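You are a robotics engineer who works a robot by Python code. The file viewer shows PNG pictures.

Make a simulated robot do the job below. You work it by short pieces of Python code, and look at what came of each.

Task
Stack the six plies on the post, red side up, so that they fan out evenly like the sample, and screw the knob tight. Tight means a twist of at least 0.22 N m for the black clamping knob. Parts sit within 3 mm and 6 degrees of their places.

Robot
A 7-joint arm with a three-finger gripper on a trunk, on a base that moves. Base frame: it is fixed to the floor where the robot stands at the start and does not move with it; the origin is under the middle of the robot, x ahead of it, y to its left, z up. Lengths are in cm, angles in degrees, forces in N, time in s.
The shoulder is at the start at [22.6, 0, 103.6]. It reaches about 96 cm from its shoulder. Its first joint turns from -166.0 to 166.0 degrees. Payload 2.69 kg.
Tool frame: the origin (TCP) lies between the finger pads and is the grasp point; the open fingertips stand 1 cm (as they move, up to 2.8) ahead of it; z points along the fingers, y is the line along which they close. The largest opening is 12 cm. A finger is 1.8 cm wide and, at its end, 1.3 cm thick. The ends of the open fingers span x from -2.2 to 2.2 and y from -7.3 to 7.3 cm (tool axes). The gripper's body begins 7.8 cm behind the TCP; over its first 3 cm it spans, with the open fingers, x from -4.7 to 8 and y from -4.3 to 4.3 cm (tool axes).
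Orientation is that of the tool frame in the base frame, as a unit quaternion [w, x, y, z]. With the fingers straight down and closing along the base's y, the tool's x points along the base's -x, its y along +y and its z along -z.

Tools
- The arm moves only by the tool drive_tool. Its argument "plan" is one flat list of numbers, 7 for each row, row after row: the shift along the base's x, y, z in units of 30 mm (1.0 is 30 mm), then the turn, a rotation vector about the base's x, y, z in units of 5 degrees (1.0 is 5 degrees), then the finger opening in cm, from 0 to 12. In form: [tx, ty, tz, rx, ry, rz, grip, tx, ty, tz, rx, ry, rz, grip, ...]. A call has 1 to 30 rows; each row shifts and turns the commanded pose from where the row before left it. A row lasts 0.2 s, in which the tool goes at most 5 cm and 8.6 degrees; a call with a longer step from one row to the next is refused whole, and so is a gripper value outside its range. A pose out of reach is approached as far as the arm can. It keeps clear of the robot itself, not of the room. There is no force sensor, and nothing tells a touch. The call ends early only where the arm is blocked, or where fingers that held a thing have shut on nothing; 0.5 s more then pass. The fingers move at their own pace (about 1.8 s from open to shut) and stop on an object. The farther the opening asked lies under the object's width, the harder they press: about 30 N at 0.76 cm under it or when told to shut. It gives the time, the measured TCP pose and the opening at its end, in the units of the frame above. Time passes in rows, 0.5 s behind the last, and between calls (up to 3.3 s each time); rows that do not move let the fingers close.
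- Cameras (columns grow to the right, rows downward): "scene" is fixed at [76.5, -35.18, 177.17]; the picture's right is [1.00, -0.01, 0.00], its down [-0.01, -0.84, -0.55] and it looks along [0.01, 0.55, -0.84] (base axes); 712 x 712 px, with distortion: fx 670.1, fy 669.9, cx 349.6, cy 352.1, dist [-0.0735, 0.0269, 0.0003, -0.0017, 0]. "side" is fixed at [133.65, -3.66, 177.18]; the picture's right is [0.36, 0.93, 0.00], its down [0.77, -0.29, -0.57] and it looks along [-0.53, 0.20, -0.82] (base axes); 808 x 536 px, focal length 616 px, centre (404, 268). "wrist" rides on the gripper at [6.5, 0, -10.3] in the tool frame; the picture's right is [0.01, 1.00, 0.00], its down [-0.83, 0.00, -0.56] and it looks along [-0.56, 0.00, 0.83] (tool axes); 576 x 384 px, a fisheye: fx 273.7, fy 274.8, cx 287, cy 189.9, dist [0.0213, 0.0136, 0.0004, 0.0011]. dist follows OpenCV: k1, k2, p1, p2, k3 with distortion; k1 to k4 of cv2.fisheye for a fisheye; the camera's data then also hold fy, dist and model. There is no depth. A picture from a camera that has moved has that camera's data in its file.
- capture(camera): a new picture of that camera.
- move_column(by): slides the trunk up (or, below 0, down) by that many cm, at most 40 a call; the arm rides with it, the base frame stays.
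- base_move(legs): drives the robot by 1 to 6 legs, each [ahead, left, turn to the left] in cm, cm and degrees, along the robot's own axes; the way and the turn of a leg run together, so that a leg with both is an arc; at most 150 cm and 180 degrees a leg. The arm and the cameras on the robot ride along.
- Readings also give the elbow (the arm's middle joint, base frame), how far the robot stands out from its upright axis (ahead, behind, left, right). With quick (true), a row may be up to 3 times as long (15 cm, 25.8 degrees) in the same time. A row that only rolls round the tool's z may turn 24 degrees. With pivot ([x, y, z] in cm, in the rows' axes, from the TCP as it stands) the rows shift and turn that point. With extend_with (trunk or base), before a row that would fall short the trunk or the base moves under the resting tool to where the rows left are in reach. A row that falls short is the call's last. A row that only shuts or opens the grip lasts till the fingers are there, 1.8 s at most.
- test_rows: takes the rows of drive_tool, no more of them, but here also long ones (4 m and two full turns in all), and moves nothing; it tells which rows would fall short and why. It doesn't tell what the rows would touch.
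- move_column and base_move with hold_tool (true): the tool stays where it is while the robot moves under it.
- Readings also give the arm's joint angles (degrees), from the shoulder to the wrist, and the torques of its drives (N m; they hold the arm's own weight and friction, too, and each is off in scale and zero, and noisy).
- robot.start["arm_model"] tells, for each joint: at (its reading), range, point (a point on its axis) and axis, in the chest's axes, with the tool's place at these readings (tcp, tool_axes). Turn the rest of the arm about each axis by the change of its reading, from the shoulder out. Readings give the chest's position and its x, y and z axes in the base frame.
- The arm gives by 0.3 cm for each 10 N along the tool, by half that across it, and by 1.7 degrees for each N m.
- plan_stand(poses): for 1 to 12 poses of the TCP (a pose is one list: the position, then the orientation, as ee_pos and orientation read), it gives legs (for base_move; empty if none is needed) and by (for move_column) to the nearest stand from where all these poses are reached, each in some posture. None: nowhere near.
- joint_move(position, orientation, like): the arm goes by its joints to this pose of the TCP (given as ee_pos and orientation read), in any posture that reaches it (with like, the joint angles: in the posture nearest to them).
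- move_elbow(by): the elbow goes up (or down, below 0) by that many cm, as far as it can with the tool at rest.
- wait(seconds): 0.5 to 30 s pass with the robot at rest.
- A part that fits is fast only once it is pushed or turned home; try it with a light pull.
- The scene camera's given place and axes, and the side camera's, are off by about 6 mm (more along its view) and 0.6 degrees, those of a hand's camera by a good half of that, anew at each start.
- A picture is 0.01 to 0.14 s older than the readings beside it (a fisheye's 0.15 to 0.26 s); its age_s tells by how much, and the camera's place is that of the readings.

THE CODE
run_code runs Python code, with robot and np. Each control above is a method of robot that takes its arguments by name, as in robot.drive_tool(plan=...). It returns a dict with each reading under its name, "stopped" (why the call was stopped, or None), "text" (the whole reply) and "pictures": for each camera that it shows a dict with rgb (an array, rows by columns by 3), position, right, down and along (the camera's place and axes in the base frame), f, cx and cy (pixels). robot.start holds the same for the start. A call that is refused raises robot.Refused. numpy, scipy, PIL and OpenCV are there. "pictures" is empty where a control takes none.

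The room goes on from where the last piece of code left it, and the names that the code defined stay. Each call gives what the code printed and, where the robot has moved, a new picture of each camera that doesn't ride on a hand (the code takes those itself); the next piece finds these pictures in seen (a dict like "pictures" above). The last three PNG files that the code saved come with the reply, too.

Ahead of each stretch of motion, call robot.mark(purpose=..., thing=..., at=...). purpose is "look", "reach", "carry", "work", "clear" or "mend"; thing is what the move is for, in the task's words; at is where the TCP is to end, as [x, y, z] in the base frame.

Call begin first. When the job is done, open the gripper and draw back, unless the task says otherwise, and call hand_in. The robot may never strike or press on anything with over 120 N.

Request:
begin()

```text
The code runs in /workdir/runs/start0.
clock: 0.0
ee_pos: [50.09, -15.48, 108.9]
orientation: [0.0, 0.001, 1.0, 0.0]
gripper_width: 12.02
joint angles: [94.6, 108.6, -51.2, 118.7, -52.6, 111.5, -141.9]
joint torques: [0.38, 11.75, 7.19, -3.55, 0.05, -0.2, 0.01]
elbow: [22.59, -33.6, 117.22]
trunk travel left (down, up): [-61.3, 0.0]
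robot x, y, heading: [0.24, -0.19, -0.2]
stands out: [55.2, 30.6, 30.6, 41.1]
chest position: [12.55, 0.09, 103.59]
chest axes: [[1.0, 0.0, 0.0], [0.0, 1.0, 0.0], [0.0, 0.0, 1.0]]
at 0 s; pictures: scene, side
```

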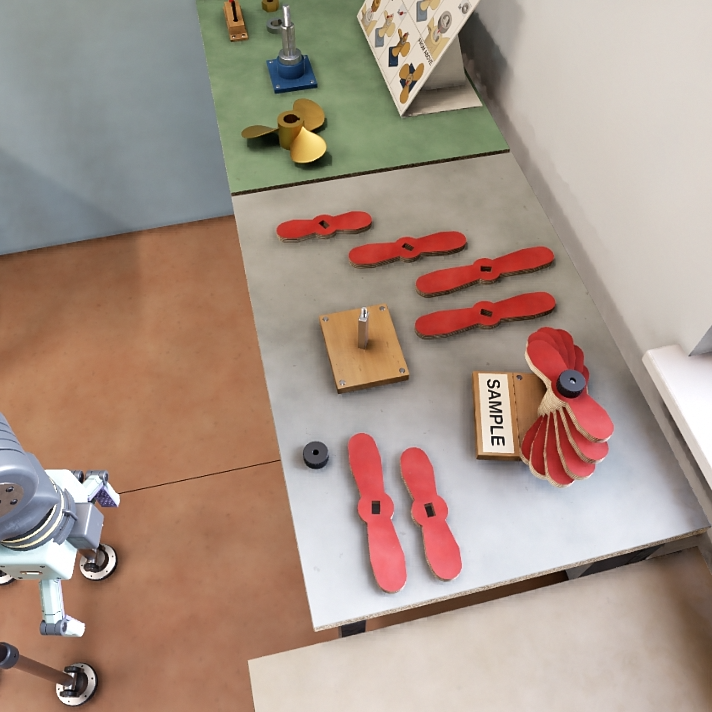

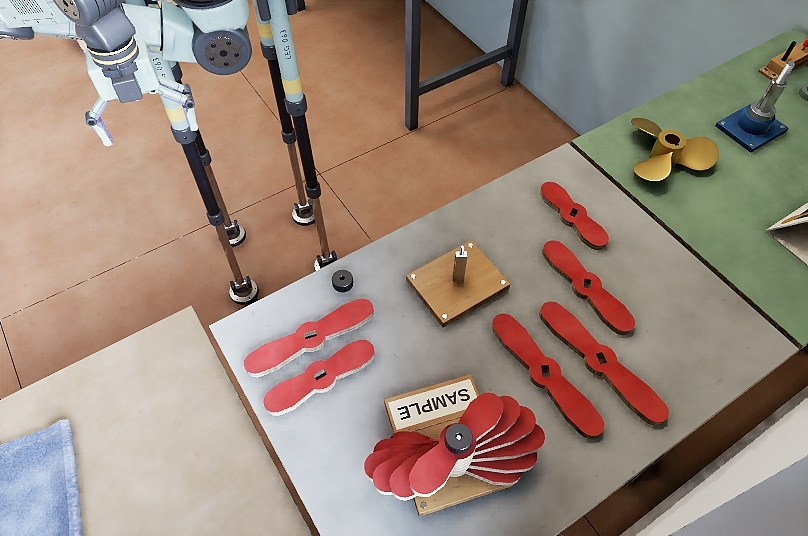

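```python
import cv2, json
from PIL import Image
print(robot.start.keys())
print({k:v for k,v in robot.start.items() if k not in ('pictures',)})
P0=robot.start['pictures']
for c in P0:
    print(c,{k:v for k,v in P0[c].items() if k!='rgb'})
def crop(img,x0,y0,x1,y1,s,name):
    im=Image.fromarray(np.asarray(img)[y0:y1,x0:x1]).resize((int((x1-x0)*s),int((y1-y0)*s)),Image.BICUBIC); im.save(name)
crop(P0['scene']['rgb'],260,190,640,410,4,'a.png')
crop(P0['scene']['rgb'],280,310,640,610,4,'b.png')
crop(P0['side']['rgb'],230,170,690,530,3,'c.png')
```

```text
dict_keys(['stopped', 'text', 'clock', 'ee_pos', 'orientation', 'gripper_width', 'joint angles', 'joint torques', 'elbow', 'trunk travel left (down, up)', 'robot x, y, heading', 'stands out', 'chest position', 'chest axes', 'pictures', 'arm_model'])
{'stopped': None, 'text': 'clock: 0.0\nee_pos: [50.09, -15.48, 108.9]\norientation: [0.0, 0.001, 1.0, 0.0]\ngripper_width: 12.02\njoint angles: [94.6, 108.6, -51.2, 118.7, -52.6, 111.5, -141.9]\njoint torques: [0.38, 11.75, 7.19, -3.55, 0.05, -0.2, 0.01]\nelbow: [22.59, -33.6, 117.22]\ntrunk travel left (down, up): [-61.3, 0.0]\nrobot x, y, heading: [0.24, -0.19, -0.2]\nstands out: [55.2, 30.6, 30.6, 41.1]\nchest position: [12.55, 0.09, 103.59]\nchest axes: [[1.0, 0.0, 0.0], [0.0, 1.0, 0.0], [0.0, 0.0, 1.0]]', 'clock': 0.0, 'ee_pos': [50.09, -15.48, 108.9], 'orientation': [0.0, 0.001, 1.0, 0.0], 'gripper_width': 12.02, 'joint angles': [94.6, 108.6, -51.2, 118.7, -52.6, 111.5, -141.9], 'joint torques': [0.38, 11.75, 7.19, -3.55, 0.05, -0.2, 0.01], 'elbow': [22.59, -33.6, 117.22], 'trunk travel left (down, up)': [-61.3, 0.0], 'robot x, y, heading': [0.24, -0.19, -0.2], 'stands out': [55.2, 30.6, 30.6, 41.1], 'chest position': [12.55, 0.09, 103.59], 'chest axes': [[1.0, 0.0, 0.0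], [0.0, 1.0, 0.0], [0.0, 0.0, 1.0]], 'arm_model': {'at': [94.64, 108.62, -51.21, 118.73, -52.57, 111.53, -141.88], 'range': [[-164.0, 164.0], [-66.0, 124.0], [-147.0, 147.0], [2.0, 147.0], [-164.0, 164.0], [-115.0, 115.0], [-172.0, 172.0]], 'point': [[10.0, 0.0, 10.0], [10.0, 0.0, 0.0], [9.17, -10.2, 3.45], [10.04, -33.52, 13.59], [19.58, -29.61, 19.81], [37.51, -15.57, 28.8], [37.51, -15.57, 21.8]], 'axis': [[0.0, 0.0, -1.0], [-0.9967, 0.0809, 0.0], [-0.0767, -0.9446, 0.3193], [-0.6043, 0.2987, 0.7386], [0.7323, 0.5735, 0.3672], [-0.6166, 0.7873, 0.0], [0.0002, 0.0001, -1.0]], 'slides': [False, False, False, False, False, False, False], 'tcp': [37.51, -15.56, 5.26], 'tool_axes': [[-1.0, 0.001, -0.0002], [0.001, 1.0, 0.0001], [0.0002, 0.0001, -1.0]]}}
scene {'position': array([ 76.5 , -35.18, 177.17]), 'right': array([ 0.9999, -0.0108,  0.    ]), 'down': array([-0.009 , -0.8357, -0.5492]), 'along': array([ 0.0059,  0.5491, -0.8357]), 'f': 670.1, 'cx': 349.6, 'cy': 352.1, 'fy': 669.9, 'dist': array([-0.0735,  0.0269,  0.0003, -0.0017,  0.    ]), 'model': 'radial', 'age_s': 0.044}
wrist {'position': array([ 43.55, -15.66, 119.13]), 'right': array([-0.0041,  1.    ,  0.0017]), 'down': array([0.8317, 0.0024, 0.5552]), 'along': array([ 0.5551,  0.0037, -0.8317]), 'f': 273.7, 'cx': 287.0, 'cy': 189.9, 'fy': 274.8, 'dist': array([0.0213, 0.0136, 0.0004, 0.0011]), 'model': 'fisheye', 'age_s': 0.155}
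side {'position': array([133.65,  -3.66, 177.18]), 'right': array([0.357 , 0.9341, 0.    ]), 'down': array([ 0.7697, -0.2941, -0.5666]), 'along': array([-0.5293,  0.2023, -0.824 ]), 'f': 615.9, 'cx': 404.0, 'cy': 268.0, 'age_s': 0.049}
at 0 s; pictures: a.png, b.png, c.png
```

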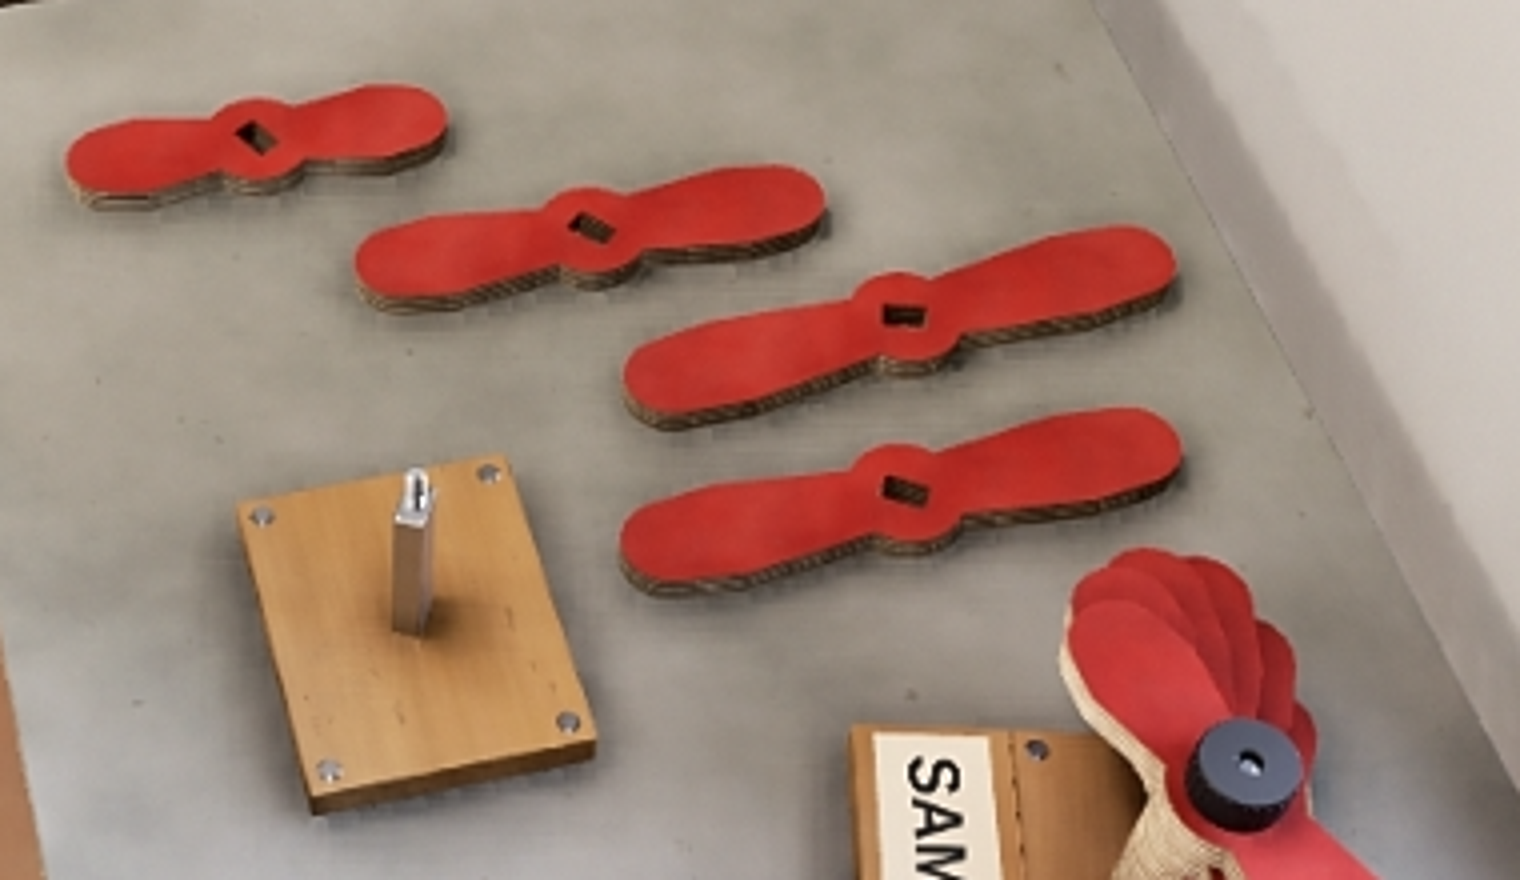

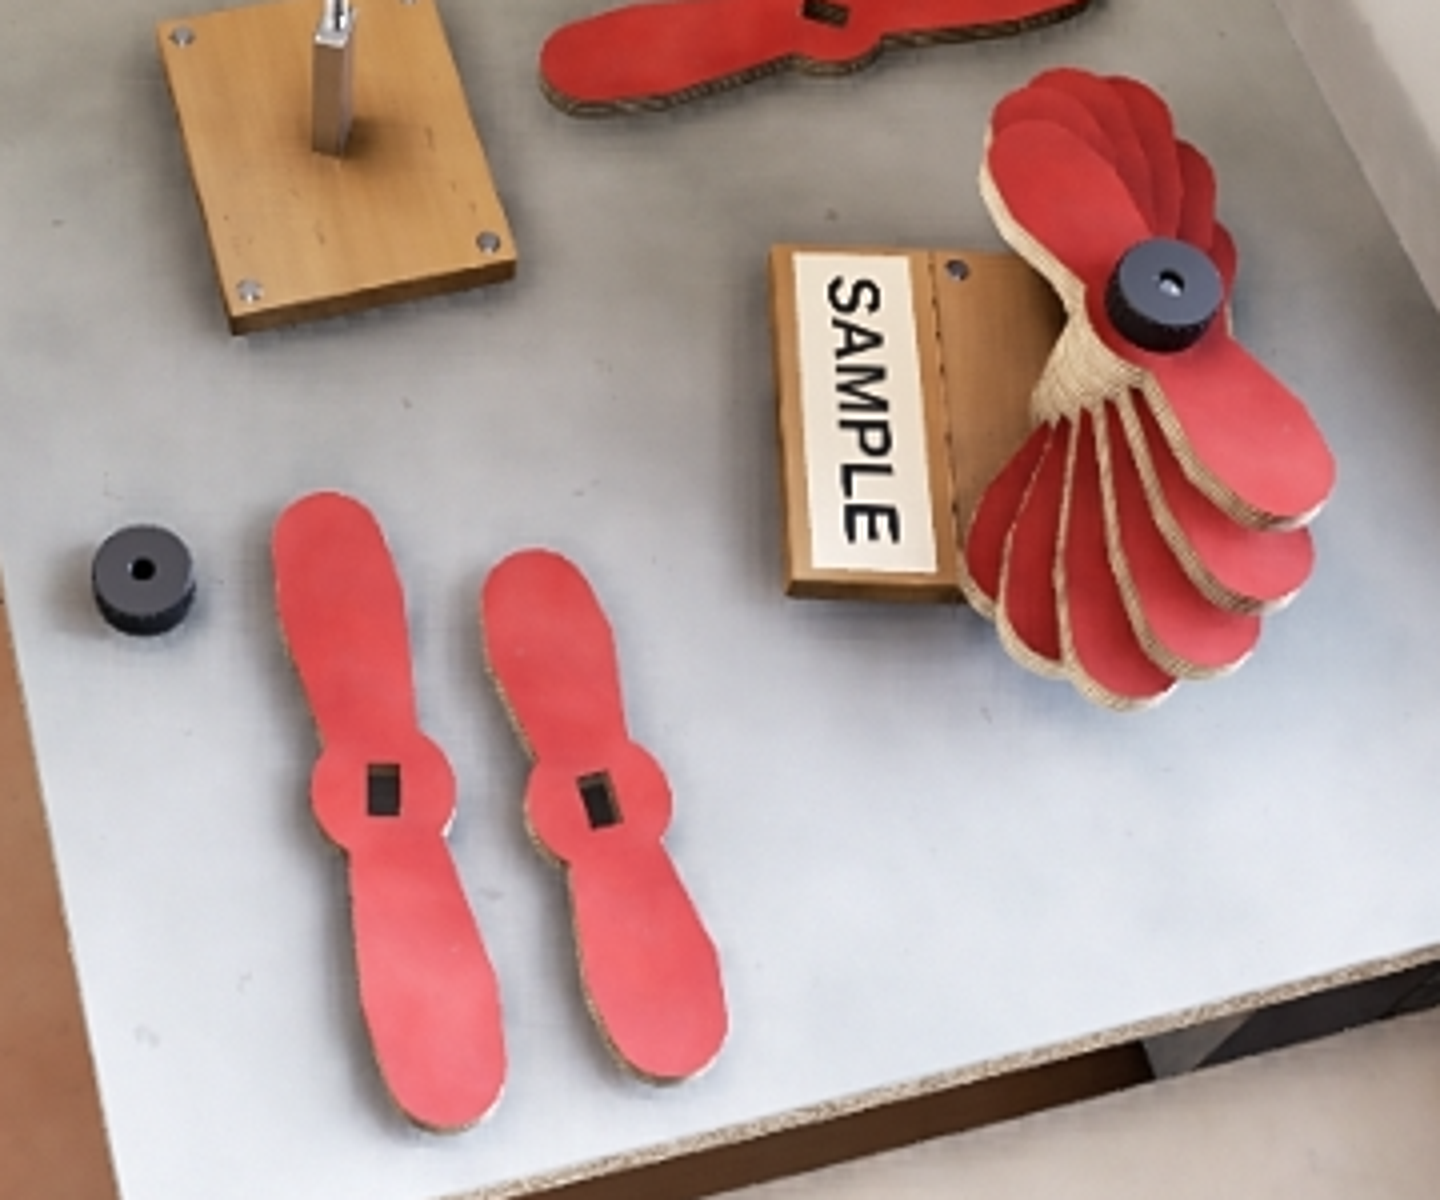

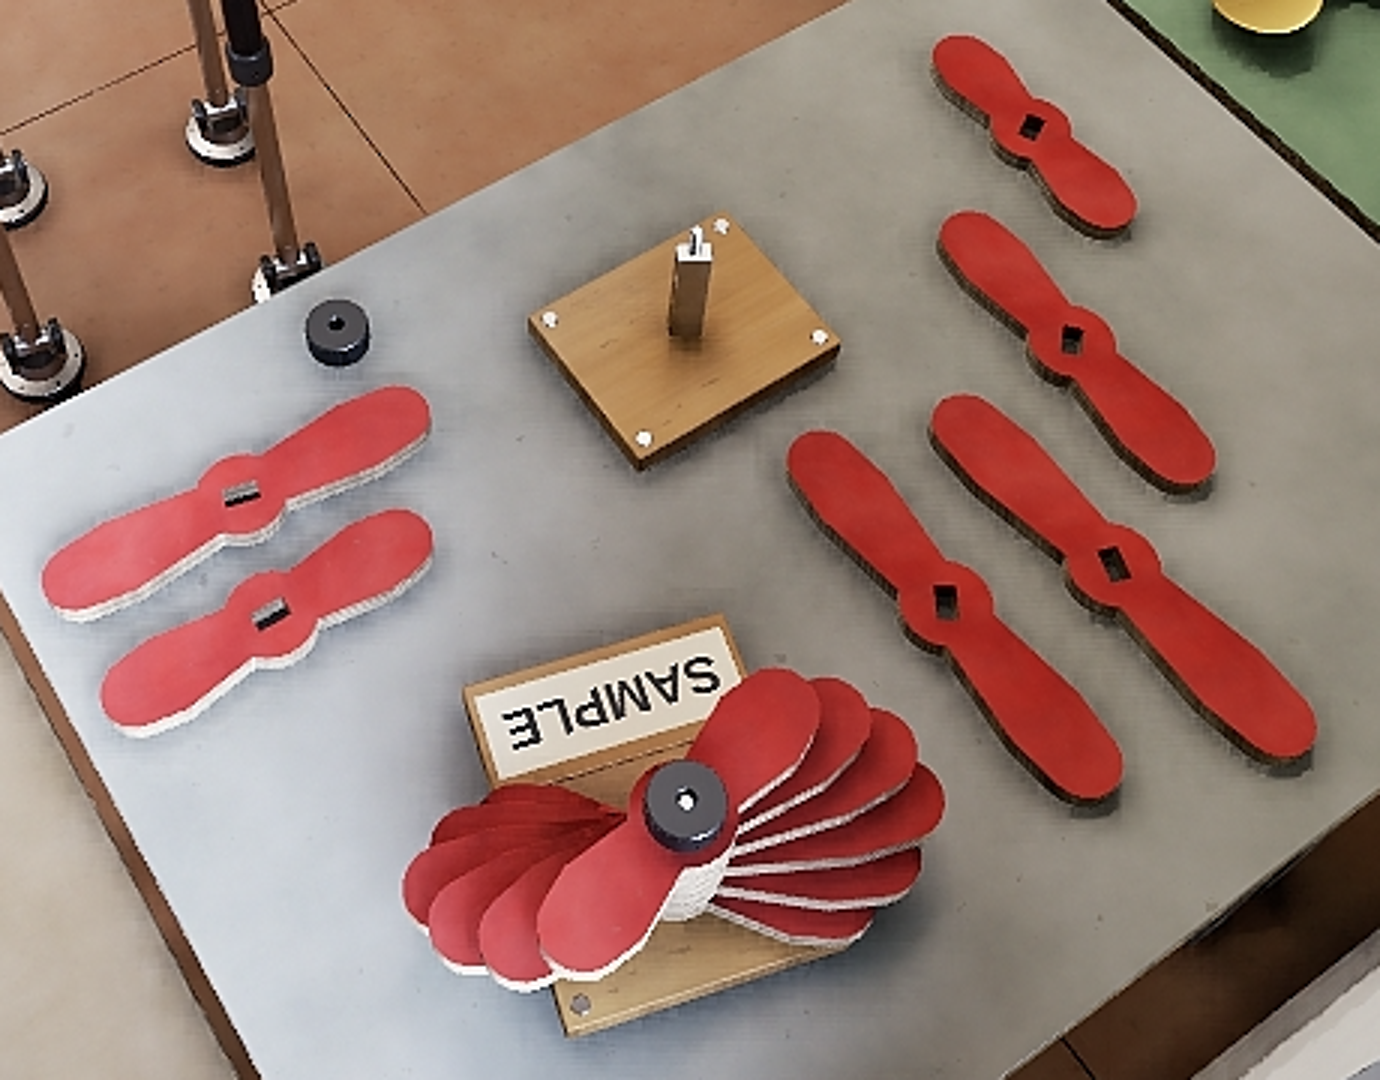

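```python
from scipy.optimize import least_squares
from scipy.spatial.transform import Rotation as Rot
def KD(c):
    K=np.array([[c['f'],0,c['cx']],[0,c.get('fy',c['f']),c['cy']],[0,0,1.]])
    return K,np.array(c.get('dist',np.zeros(5)),float)
def Rc(c):
    M=np.array([c['right'],c['down'],c['along']],float)
    u,s,vt=np.linalg.svd(M); return u@vt
def proj(c,X):
    X=np.atleast_2d(np.asarray(X,float)); Y=(X-np.asarray(c['position']))@Rc(c).T
    K,D=KD(c)
    if c.get('model')=='fisheye':
        r=np.hypot(Y[:,0],Y[:,1]); th=np.arctan2(r,Y[:,2])
        td=th*(1+D[0]*th**2+D[1]*th**4+D[2]*th**6+D[3]*th**8)
        s=td/np.maximum(r,1e-9)
        return np.c_[K[0,0]*Y[:,0]*s+K[0,2],K[1,1]*Y[:,1]*s+K[1,2]]
    x=Y[:,0]/Y[:,2];y=Y[:,1]/Y[:,2];r2=x*x+y*y
    k=1+D[0]*r2+D[1]*r2**2+D[4]*r2**3
    xd=x*k+2*D[2]*x*y+D[3]*(r2+2*x*x); yd=y*k+D[2]*(r2+2*y*y)+2*D[3]*x*y
    return np.c_[K[0,0]*xd+K[0,2],K[1,1]*yd+K[1,2]]
def rays(c,uv):
    uv=np.atleast_2d(np.asarray(uv,float)); K,D=KD(c)
    if c.get('model')=='fisheye':
        x=(uv[:,0]-K[0,2])/K[0,0]; y=(uv[:,1]-K[1,2])/K[1,1]; td=np.hypot(x,y); th=td.copy()
        for _ in range(20):
            f=th*(1+D[0]*th**2+D[1]*th**4+D[2]*th**6+D[3]*th**8)-td
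            th-=f/(1+3*D[0]*th**2+5*D[1]*th**4+7*D[2]*th**6+9*D[3]*th**8)
        s=np.sin(th)/np.maximum(td,1e-9); d=np.c_[x*s,y*s,np.cos(th)]
    else:
        p=cv2.undistortPointsIter(uv.reshape(-1,1,2),K,D,None,None,(3,50,1e-10)).reshape(-1,2); d=np.c_[p,np.ones(len(p))]
    d=d@Rc(c); return d/np.linalg.norm(d,axis=1,keepdims=True)
def onz(c,uv,z):
    d=rays(c,uv); o=np.asarray(c['position']); return o+d*((z-o[2])/d[:,2])[:,None]
def tri(obs):
    A=np.zeros((3,3));b=np.zeros(3);L=[]
    for c,uv in obs:
        d=rays(c,uv)[0];o=np.asarray(c['position']);M=np.eye(3)-np.outer(d,d);A+=M;b+=M@o;L.append((M,o))
    X=np.linalg.solve(A,b);return X,[float(np.linalg.norm(M@(X-o))) for M,o in L]
np.set_printoptions(precision=2,suppress=True,linewidth=160)
A=lambda x,y:(260+(x+.5)/4-.5,190+(y+.5)/4-.5)
B=lambda x,y:(280+(x+.5)/4-.5,310+(y+.5)/4-.5)
C=lambda x,y:(230+(x+.5)/3-.5,170+(y+.5)/3-.5)
pairs={'pA':(A(256,137),C(1031,126)),'pB':(A(592,228),C(1072,339)),'pC':(A(904,315),C(1114,563)),'pD':(A(906,491),C(946,603)),
'pE':(B(384,790),C(241,493)),'pF':(B(600,799),C(271,613)),'knob':(B(142,568),C(336,323)),'sknob':(B(1170,281),C(686,798)),
's1':(A(262,516),C(549,319)),'s2':(A(488,473),C(721,226)),'s3':(A(568,721),C(819,337)),'s4':(A(329,770),C(643,438)),'tip':(A(417,474),C(697,231))}
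for k,(a,b) in pairs.items(): print(k,*tri([(P0['scene'],a),(P0['side'],b)]))
Image.fromarray(P0['wrist']['rgb']).resize((1152,768),Image.BICUBIC).save('w.png')
crop(P0['scene']['rgb'],345,298,385,356,16,'a.png')
crop(P0['side']['rgb'],440,236,480,290,16,'b.png')
```

```text
pA [72.6  55.57 83.49] [0.24462543952685353, 0.244625439526849]
pB [88.33 49.33 83.77] [0.24243250510851014, 0.2424325051085007]
pC [102.26  43.8   83.91] [0.26902313514270054, 0.26902313514269866]
pD [101.09  33.85  83.91] [0.23894155897221844, 0.23894155897219221]
pE [80.65 -0.71 83.6 ] [0.035831964052474026, 0.03583196405246224]
pF [88.49 -1.22 83.73] [0.024231791384095105, 0.024231791384092413]
knob [71.76  7.91 84.16] [0.03328358851022317, 0.0332835885102283]
sknob [109.28  13.71  94.72] [0.13487123199682308, 0.13487123199680864]
s1 [76.2  22.24 91.42] [5.118725731293922, 5.118725731293922]
s2 [81.71 27.19 95.96] [0.888898108966811, 0.8888981089668024]
s3 [84.67 30.11 81.66] [5.4642586153889035, 5.4642586153889114]
s4 [76.51 27.89 68.36] [1.6221106724279302, 1.6221106724279468]
tip [79.45 27.58 93.86] [0.12615706145606384, 0.12615706145605715]
at 0 s; pictures: w.png, a.png, b.png
```

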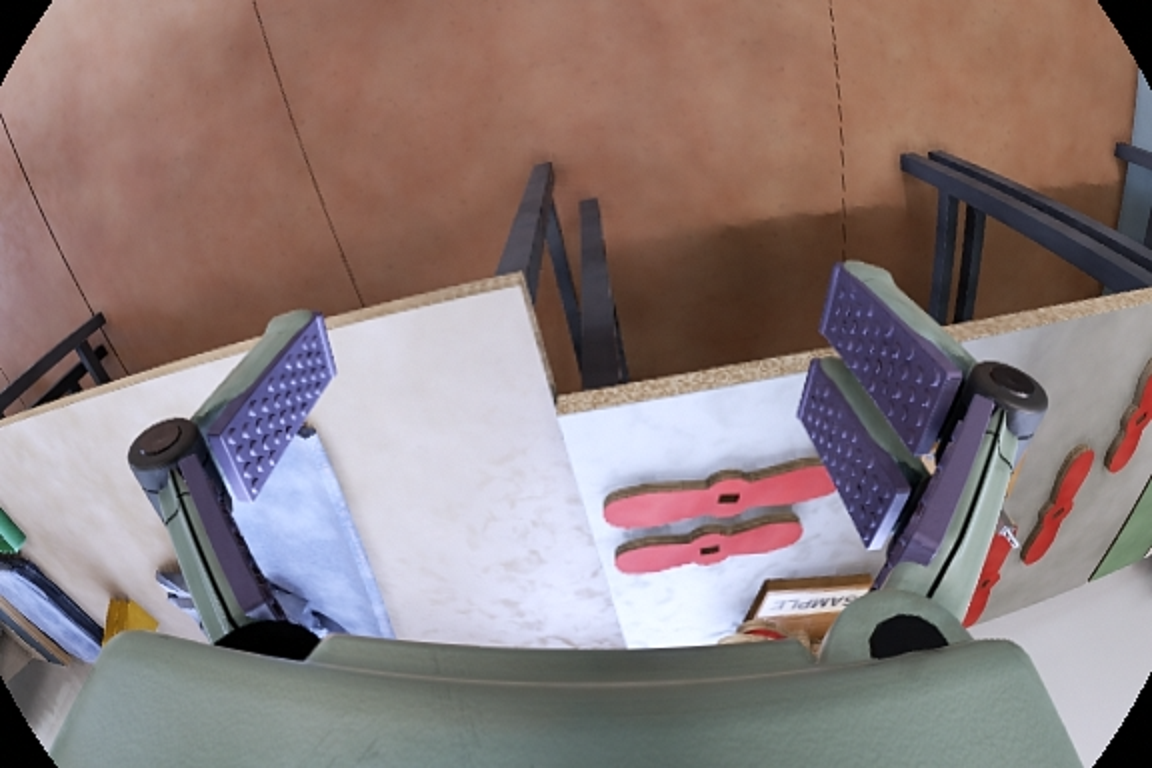

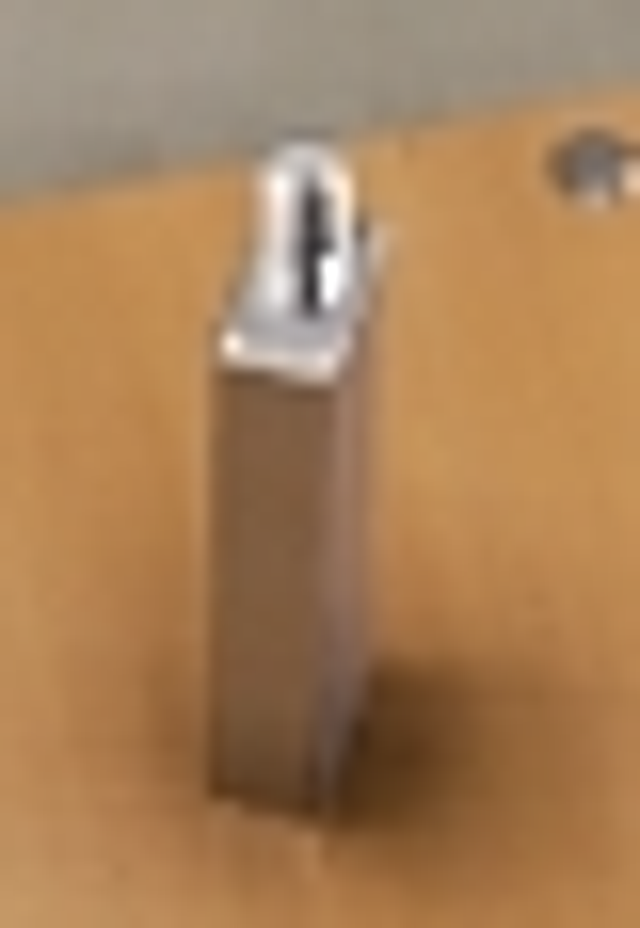

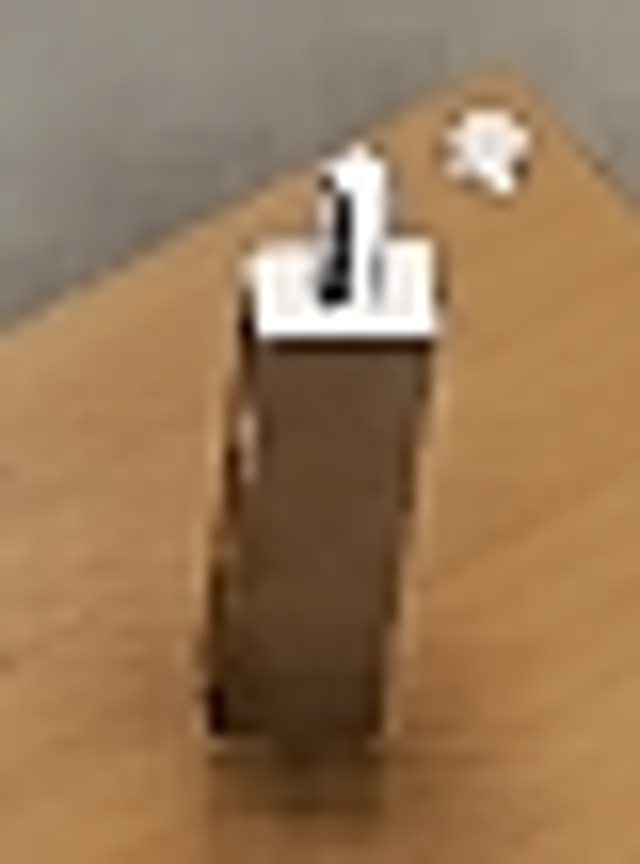

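```python
pairs.update({'s1':(A(262,516),C(721,226)),'s2':(A(488,473),C(819,337)),'s3':(A(568,721),C(643,438)),'s4':(A(329,770),C(549,319)),
 'tc1':((314.5,628),(209,325)),'tc2':((231.5,195),(569,143))})
for k,(a,b) in pairs.items(): print(k,*tri([(P0['scene'],a),(P0['side'],b)]))
def rect(c,x0,x1,y0,y1,z,s,interp=cv2.INTER_CUBIC):
    # picture: columns = +x, rows = -y  (seen from above)
    xs=x0+(np.arange(int(round((x1-x0)*s)))+.5)/s; ys=y1-(np.arange(int(round((y1-y0)*s)))+.5)/s
    X,Y=np.meshgrid(xs,ys); uv=proj(c,np.c_[X.ravel(),Y.ravel(),np.full(X.size,z)]).astype(np.float32)
    return cv2.remap(np.asarray(c['rgb']),uv[:,0].reshape(X.shape),uv[:,1].reshape(X.shape),interp)
a=rect(P0['scene'],58,125,-18,65,83.75,14);b=rect(P0['side'],58,125,-18,65,83.75,14)
Image.fromarray(np.hstack([a,b])).save('a.png')
cen={k[1]:tri([(P0['scene'],pairs[k][0]),(P0['side'],pairs[k][1])])[0] for k in ['pA','pB','pC','pD','pE','pF']}
rows=[]
for cam in ['scene','side']:
    rows.append(np.hstack([rect(P0[cam],p[0]-3.5,p[0]+3.5,p[1]-3.5,p[1]+3.5,p[2],42) for p in cen.values()]))
Image.fromarray(np.vstack(rows)).save('b.png')
```

```text
pA [72.6  55.57 83.49] [0.24462543952685353, 0.244625439526849]
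pB [88.33 49.33 83.77] [0.24243250510851014, 0.2424325051085007]
pC [102.26  43.8   83.91] [0.26902313514270054, 0.26902313514269866]
pD [101.09  33.85  83.91] [0.23894155897221844, 0.23894155897219221]
pE [80.65 -0.71 83.6 ] [0.035831964052474026, 0.03583196405246224]
pF [88.49 -1.22 83.73] [0.024231791384095105, 0.024231791384092413]
knob [71.76  7.91 84.16] [0.03328358851022317, 0.0332835885102283]
sknob [109.28  13.71  94.72] [0.13487123199682308, 0.13487123199680864]
s1 [73.08 32.93 83.82] [0.15832971420847755, 0.15832971420847]
s2 [82.91 34.96 84.02] [0.19326044794633204, 0.19326044794632216]
s3 [85.68 22.22 84.14] [0.1475127667938939, 0.1475127667938965]
s4 [75.89 20.17 83.94] [0.10708484305162423, 0.10708484305161554]
tip [79.45 27.58 93.86] [0.12615706145606384, 0.12615706145605715]
tc1 [ 71.87 -16.96  82.13] [0.2547340989995487, 0.2547340989995373]
tc2 [53.74 65.83 81.46] [0.2911195118645163, 0.2911195118645046]
at 0 s; pictures: a.png, b.png
```

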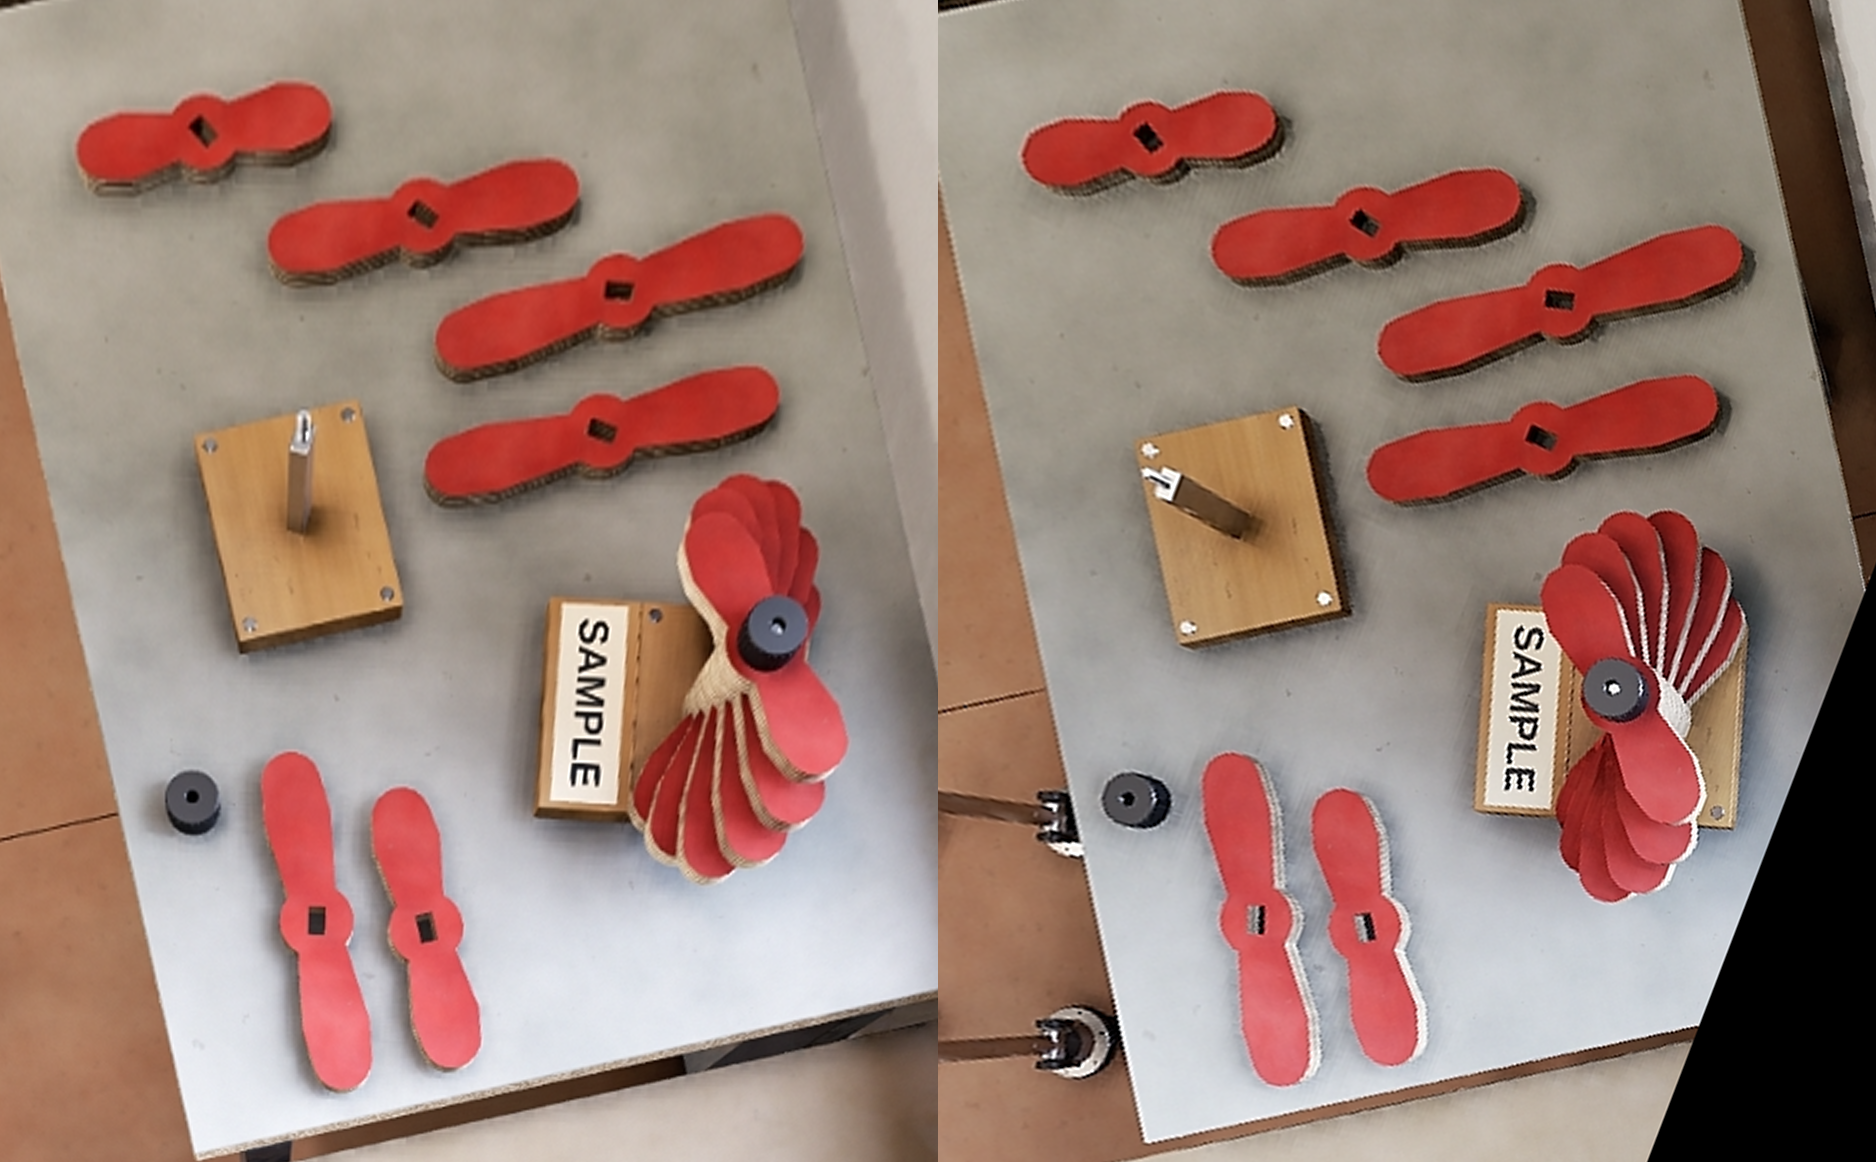

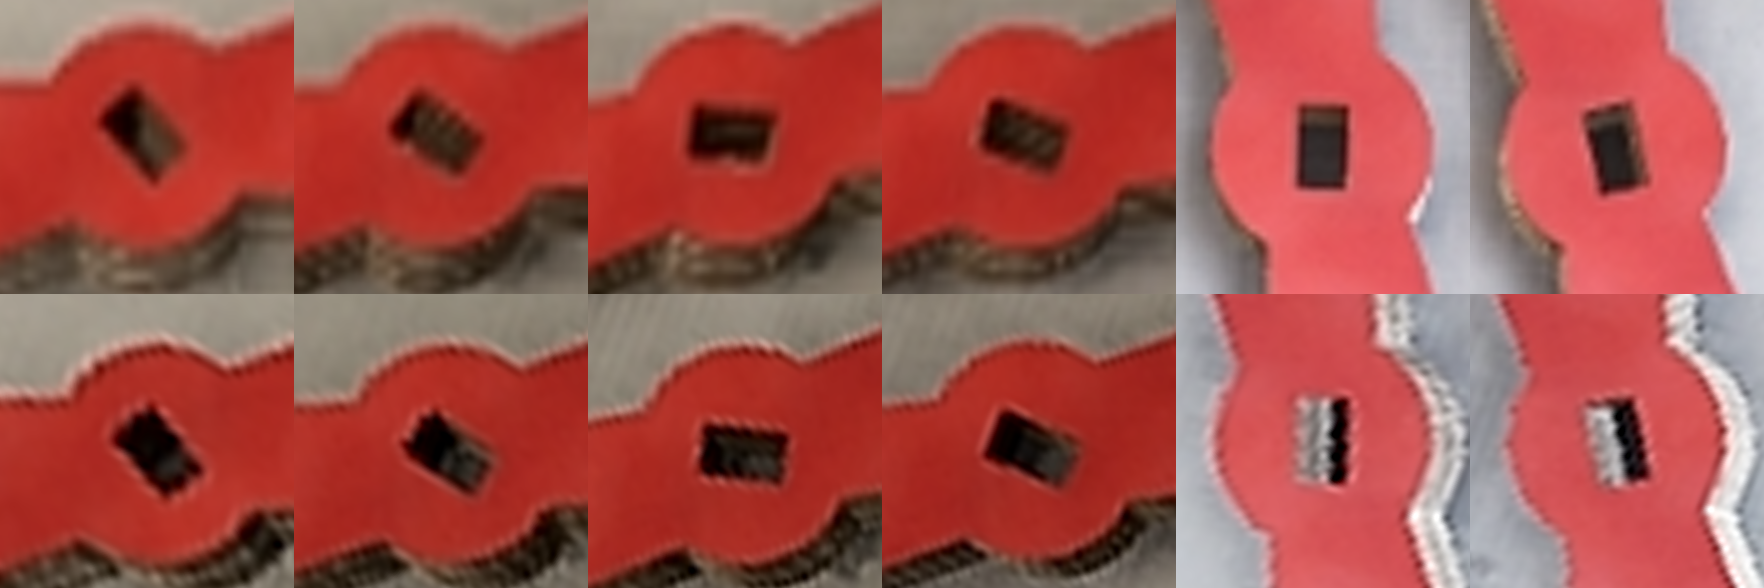

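```python
from scipy import ndimage as ndi
def redness(im):
    im=im.astype(float); return (im[...,0]-im[...,1])/(im[...,0]+im[...,1]+20)
ply={}
for k,p in cen.items():
    res=[]
    for cam in ['scene','side']:
        s=30; im=rect(P0[cam],p[0]-15,p[0]+15,p[1]-15,p[1]+15,p[2],s)
        r=im[...,0].astype(float)-im[...,1]
        ref=np.median(r[450-60:450+60,450-60:450+60]); m=r>ref*.55
        lab,n=ndi.label(m); l=np.bincount(lab[390:510,390:510].ravel())[1:].argmax()+1; m=lab==l; f=ndi.binary_fill_holes(m); h=f&~m
        def mom(mm):
            yy,xx=np.nonzero(mm); X=np.c_[p[0]-15+(xx+.5)/s,p[1]+15-(yy+.5)/s]; c=X.mean(0); w,v=np.linalg.eigh(np.cov((X-c).T))
            a=np.degrees(np.arctan2(v[1,1],v[0,1]))%180; U=(X-c)@v
            return c,a,np.ptp(U[:,1]),np.ptp(U[:,0]),np.sqrt(12*w)
        c,a,L,W,_=mom(f); ch,ah,_,_,d=mom(h)
        print(k,cam,c,'head %.1f L %.2f W %.2f'%(a,L,W),'slot',ch-c,'%.1f'%ah,d,'rel %.1f'%((a-ah+90)%180-90))
        res.append([*c,a,L])
    ply[k]=np.mean(res,0)
# sample, layer by layer
ims=[]
for cam in ['scene','side']:
    row=[]
    for i in (0,2,5):
        z=83.95+1.45*(i+1)+.1
        im=rect(P0[cam],109.28-15,109.28+15,13.71-15,13.71+15,z,20).copy()
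        k='FECDBA'[i]; cv2.circle(im,(300,300),int(ply[k][3]/2*20),(0,255,0),1); row.append(im)
    ims.append(np.hstack(row))
Image.fromarray(np.vstack(ims)).save('a.png')
Image.fromarray(np.vstack([np.hstack([rect(P0[cam],79.4-2.5,79.4+2.5,27.57-2.5,27.57+2.5,z,90) for z in (83.9,92,92.4)]) for cam in ['scene','side']])).save('b.png')
```

```text
A scene [72.56 55.83] head 10.6 L 18.42 W 5.31 slot [-0.03  0.04] 127.8 [1.13 1.83] rel 62.8
A side [72.89 55.26] head 9.9 L 18.31 W 5.24 slot [-0.03  0.05] 131.9 [1.16 1.89] rel 58.0
B scene [88.21 49.57] head 12.1 L 22.59 W 5.27 slot [0.02 0.03] 143.0 [1.14 1.85] rel 49.0
B side [88.57 49.01] head 11.4 L 22.38 W 5.20 slot [-0.01  0.  ] 143.7 [1.17 1.91] rel 47.7
C scene [102.2   44.05] head 17.2 L 27.23 W 5.23 slot [-0.    0.01] 176.8 [1.14 1.87] rel 20.4
C side [102.47  43.47] head 16.6 L 26.89 W 5.21 slot [-0.01  0.  ] 172.3 [1.19 1.96] rel 24.4
D scene [101.    34.08] head 13.5 L 25.81 W 5.29 slot [-0.04 -0.  ] 158.1 [1.14 1.87] rel 35.4
D side [101.22  33.64] head 13.0 L 25.50 W 5.21 slot [-0.02  0.  ] 155.9 [1.18 1.98] rel 37.1
E scene [80.63 -0.7 ] head 100.5 L 24.40 W 5.26 slot [ 0.01 -0.04] 88.7 [1.18 1.92] rel 11.8
E side [80.64 -0.64] head 100.3 L 24.11 W 5.15 slot [-0.01 -0.07] 89.1 [1.18 1.95] rel 11.2
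F scene [88.44 -1.26] head 102.8 L 20.34 W 5.24 slot [0.02 0.  ] 103.4 [1.15 1.95] rel -0.6
F side [88.48 -1.21] head 102.4 L 20.11 W 5.16 slot [-0.   -0.04] 103.8 [1.19 1.94] rel -1.4
at 0 s; pictures: a.png, b.png
```

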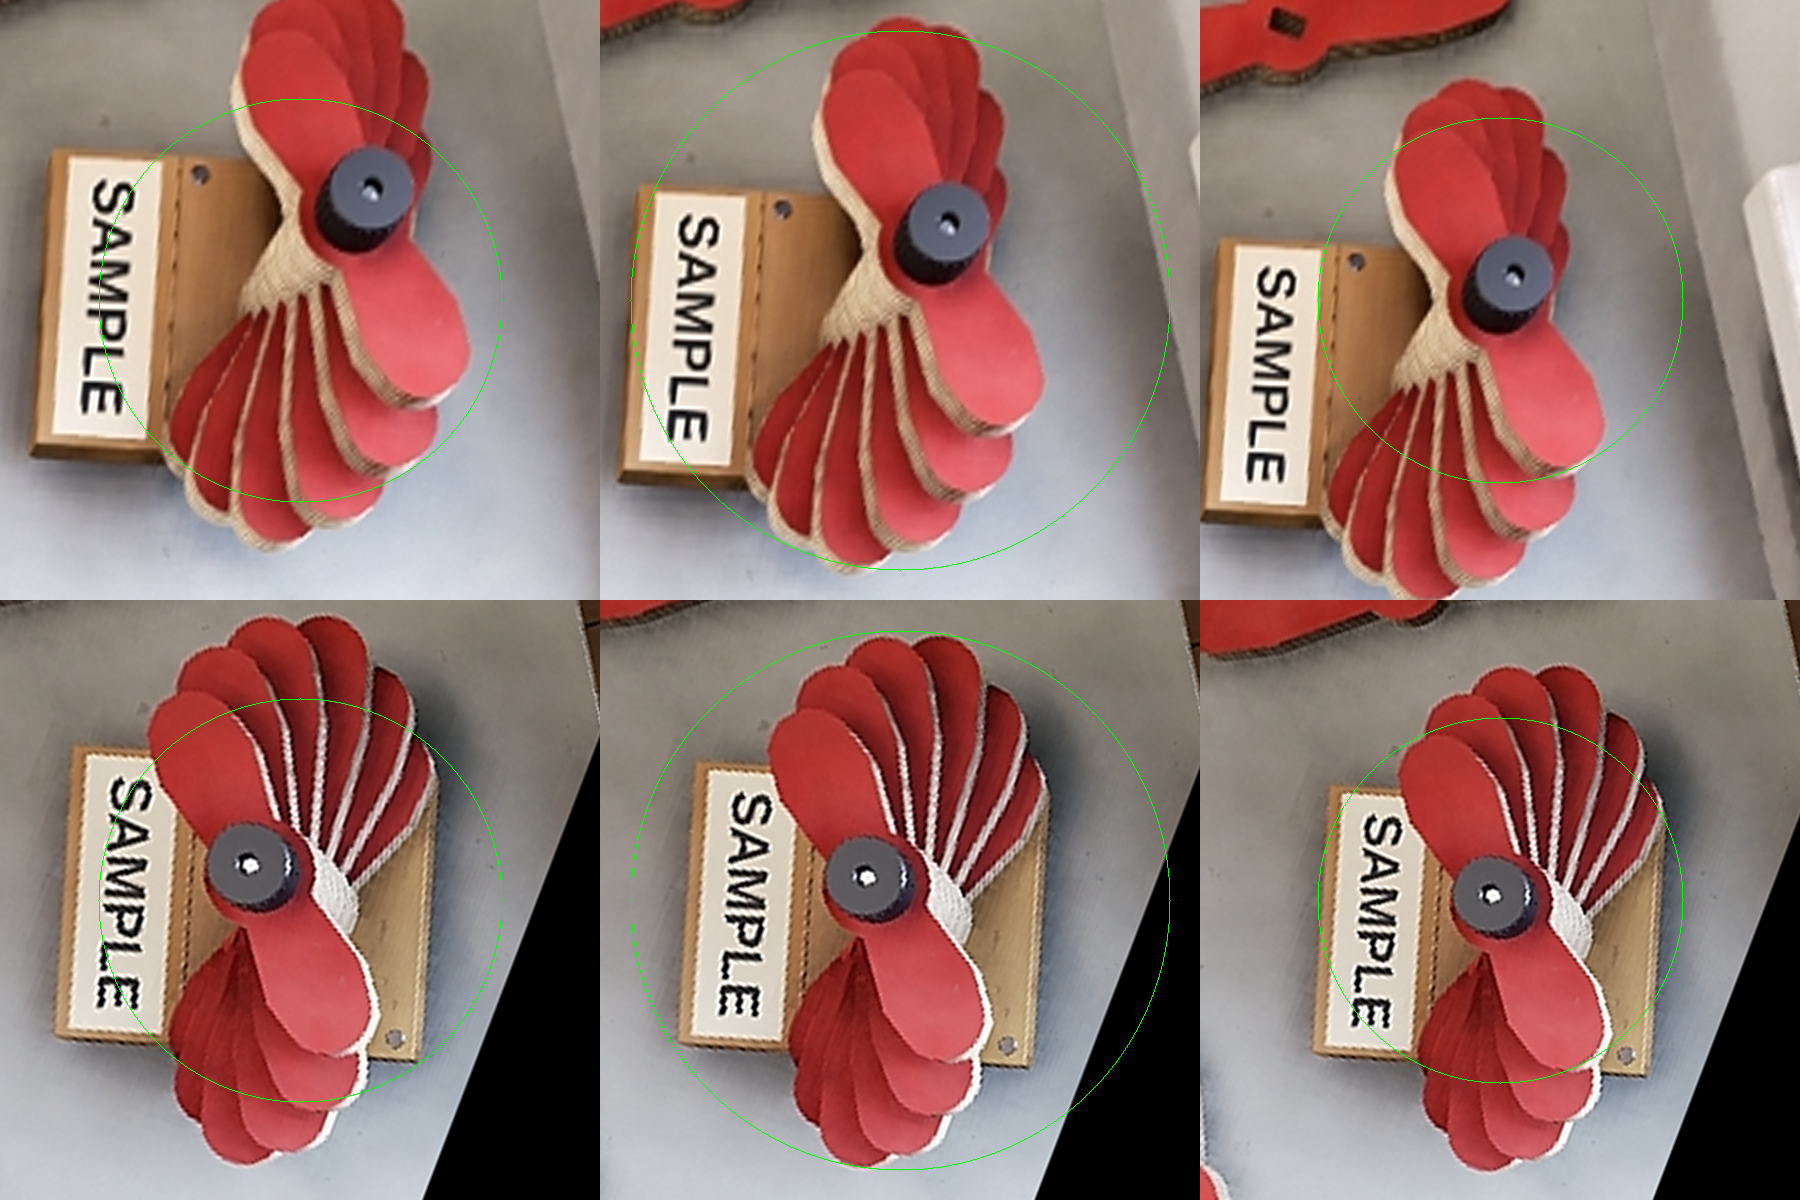

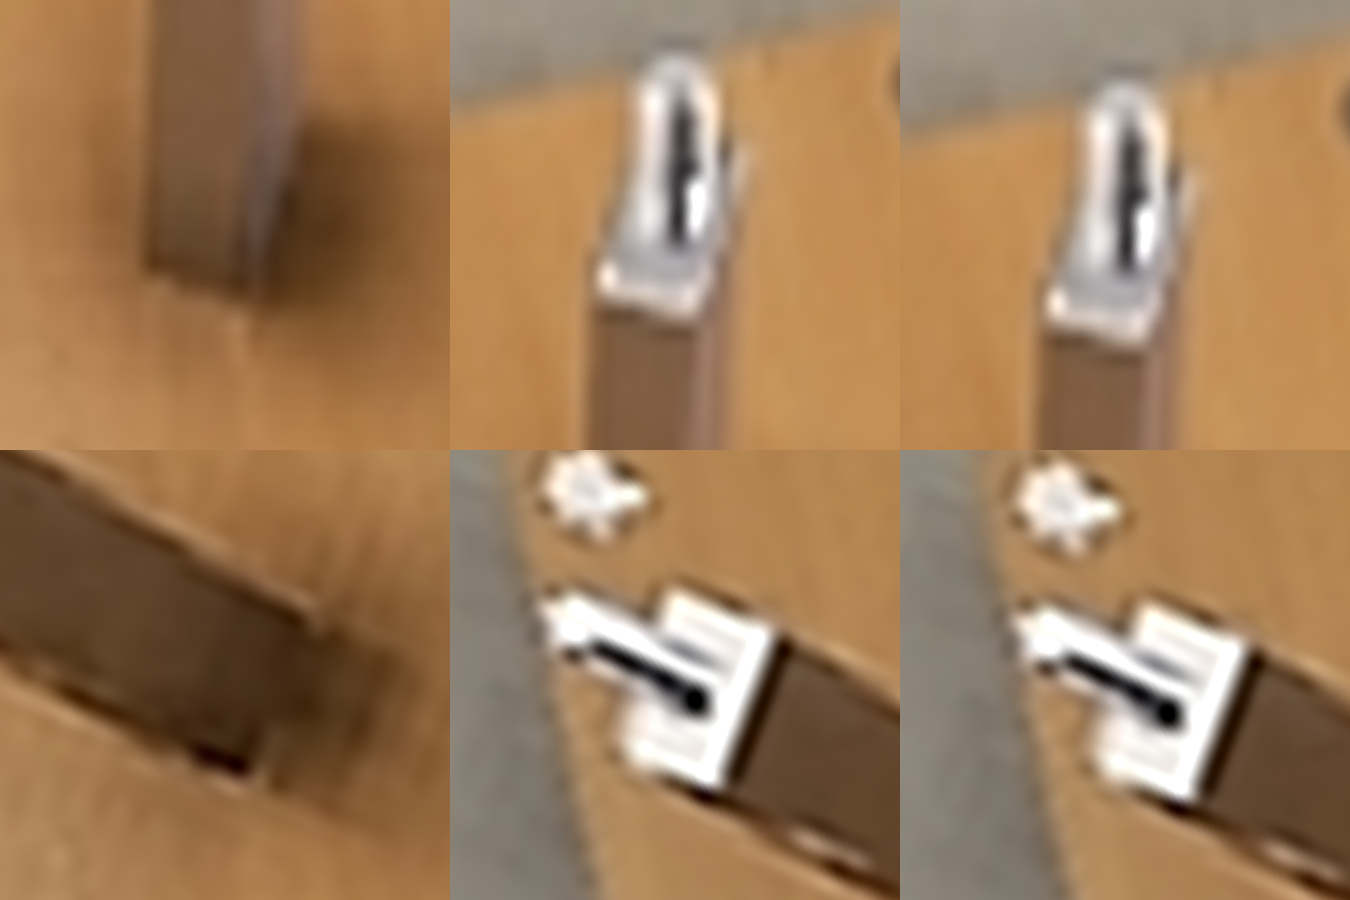

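```python
def Rh(h):
    a=np.radians(h); return np.array([[np.cos(a),np.sin(a),0],[np.sin(a),-np.cos(a),0],[0,0,-1.]])
def q_of(R):
    x,y,z,w=Rot.from_matrix(R).as_quat(); return [w,x,y,z]
def R_of(q): return Rot.from_quat([q[1],q[2],q[3],q[0]]).as_matrix()
hd={'F':102.6,'E':100.4,'C':196.9,'D':193.2,'B':191.7,'A':190.2}
poses=[[*ply[k][:2],85,*q_of(Rh(hd[k]))] for k in hd]+[[79.4,27.6,100,*q_of(Rh(72))],[79.4,27.6,86.5,*q_of(Rh(72))],[79.4,27.6,100,*q_of(Rh(132))],[71.8,7.9,85,*q_of(Rh(180))]]
poses=[[float(v) for v in p] for p in poses]
print(robot.plan_stand(poses=poses)['text'])
AM=robot.start['arm_model']
def fk(q):
    R=np.eye(3);t=np.zeros(3);pts=[];axs=[]
    for i in range(7):
        a=np.array(AM['axis'][i]);a=a/np.linalg.norm(a);p=np.array(AM['point'][i])
        pts.append(R@p+t);axs.append(R@a)
        Ri=Rot.from_rotvec(a*np.radians(q[i]-AM['at'][i])).as_matrix()
        t=R@(p-Ri@p)+t;R=R@Ri
    return R@np.array(AM['tcp'])+t,R@np.array(AM['tool_axes']).T,pts,axs
lo,hi=np.array(AM['range']).T
def ik(p,R,base,q0,dz=0):
    Rb=Rot.from_euler('z',base[2],degrees=True).as_matrix(); ch=np.array([base[0],base[1],0])+Rb@np.array([12.55,0,103.6+dz])
    pl=Rb.T@(np.array(p)-ch);Rl=Rb.T@R
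    def f(q):
        t,Rt,pts,_=fk(q); return np.r_[t-pl,30*Rot.from_matrix(Rt@Rl.T).as_rotvec(),0.002*(q-q0)*np.array([1,2,1,1,1,1,0.1])]
    r=least_squares(f,np.clip(q0,lo+3.1,hi-3.1),bounds=(lo+3,hi-3)); return r.x,np.abs(r.fun[:6]).max(),Rb@fk(r.x)[2][3]+ch
for base in [(18,18,12),(20,20,0),(22,24,12)]:
    print(base);q=np.array(AM['at'])
    for p in poses:
        qq,e,el=ik(p[:3],R_of(p[3:]),base,q);print(np.array(p[:3]),qq.round(0),round(e,2),el.round(0))
```

```text
legs: [[22.5, 30.0, 0.0]]
by: 0.0
(18, 18, 12)
[88.46 -1.23 85.  ] [ 86. 100. -92.  94. -80.  87. -82.] 0.0 [ 53. -10. 110.]
[80.64 -0.67 85.  ] [ 97. 101. -90. 110. -80.  86. -76.] 0.0 [ 46. -12. 110.]
[102.34  43.76  85.  ] [  23.   97.  -93.   60.  -82.   91. -149.] 0.0 [ 76.  19. 108.]
[101.11  33.86  85.  ] [  38.   98.  -93.   72.  -82.   89. -147.] 0.0 [ 74.  10. 108.]
[88.39 49.29 85.  ] [  29.   99.  -92.   91.  -81.   88. -118.] 0.0 [ 75.  16. 109.]
[72.73 55.55 85.  ] [ 23. 101. -90. 111. -80.  86. -90.] 0.0 [ 75.  20. 110.]
[ 79.4  27.6 100. ] [ 67. 108. -69. 116. -65. 100.  -6.] 0.0 [ 62.  -3. 116.]
[79.4 27.6 86.5] [ 68. 102. -86. 124. -78.  87.  -4.] 0.0 [ 63.  -4. 111.]
[ 79.4  27.6 100. ] [ 67. 108. -69. 116. -65. 100. -66.] 0.0 [ 62.  -3. 116.]
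[71.8  7.9 85. ] [ 104.  101.  -86.  133.  -79.   85. -140.] 0.0 [ 42. -13. 111.]
(20, 20, 0)
[88.46 -1.23 85.  ] [ 76. 100. -91. 102. -80.  87. -77.] 0.0 [ 54. -14. 110.]
[80.64 -0.67 85.  ] [ 88. 101. -89. 117. -80.  86. -71.] 0.0 [ 48. -15. 110.]
[102.34  43.76  85.  ] [  11.   97.  -93.   65.  -82.   90. -143.] 0.0 [ 78.  17. 108.]
[101.11  33.86  85.  ] [  26.   98.  -93.   78.  -81.   89. -141.] 0.0 [ 76.   8. 109.]
[88.39 49.29 85.  ] [  14.   99.  -92.   93.  -81.   88. -113.] 0.0 [ 78.  15. 109.]
[72.73 55.55 85.  ] [  6. 101. -90. 110. -80.  86. -86.] 0.0 [ 78.  20. 110.]
[ 79.4  27.6 100. ] [ 53. 109. -68. 119. -62.  98.  -0.] 0.0 [ 65.  -5. 117.]
[79.4 27.6 86.5] [ 53. 102. -85. 128. -77.  86.   2.] 0.0 [ 66.  -6. 112.]
[ 79.4  27.6 100. ] [ 53. 109. -68. 119. -62.  98. -60.] 0.0 [ 65.  -5. 117.]
[71.8  7.9 85. ] [  93.  102.  -85.  139.  -78.   85. -134.] 0.0 [ 44. -15. 111.]
(22, 24, 12)
[88.46 -1.23 85.  ] [ 94. 100. -92.  95. -80.  87. -90.] 0.0 [ 53.  -6. 110.]
[80.64 -0.67 85.  ] [106. 101. -90. 110. -80.  86. -85.] 0.0 [ 45.  -7. 110.]
[102.34  43.76  85.  ] [  37.   98.  -93.   78.  -81.   89. -144.] 0.0 [ 78.  17. 109.]
[101.11  33.86  85.  ] [  50.   99.  -92.   86.  -81.   88. -146.] 0.0 [ 74.  10. 109.]
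[88.39 49.29 85.  ] [  40.  100.  -91.  106.  -80.   87. -115.] 0.0 [ 77.  15. 110.]
[72.73 55.55 85.  ] [ 32. 102. -88. 125. -79.  85. -86.] 0.0 [ 78.  20. 111.]
[ 79.4  27.6 100. ] [ 80. 107. -65. 123. -62. 100. -11.] 0.0 [ 60.  -2. 116.]
[79.4 27.6 86.5] [ 81. 102. -84. 132. -77.  86.  -9.] 0.0 [ 60.  -3. 112.]
[ 79.4  27.6 100. ] [ 80. 107. -65. 123. -62. 100. -71.] 0.0 [ 60.  -2. 116.]
[71.8  7.9 85. ] [ 117.  101.  -86.  133.  -79.   85. -151.] 0.0 [ 39.  -6. 111.]
at 0 s; pictures: scene, side
```

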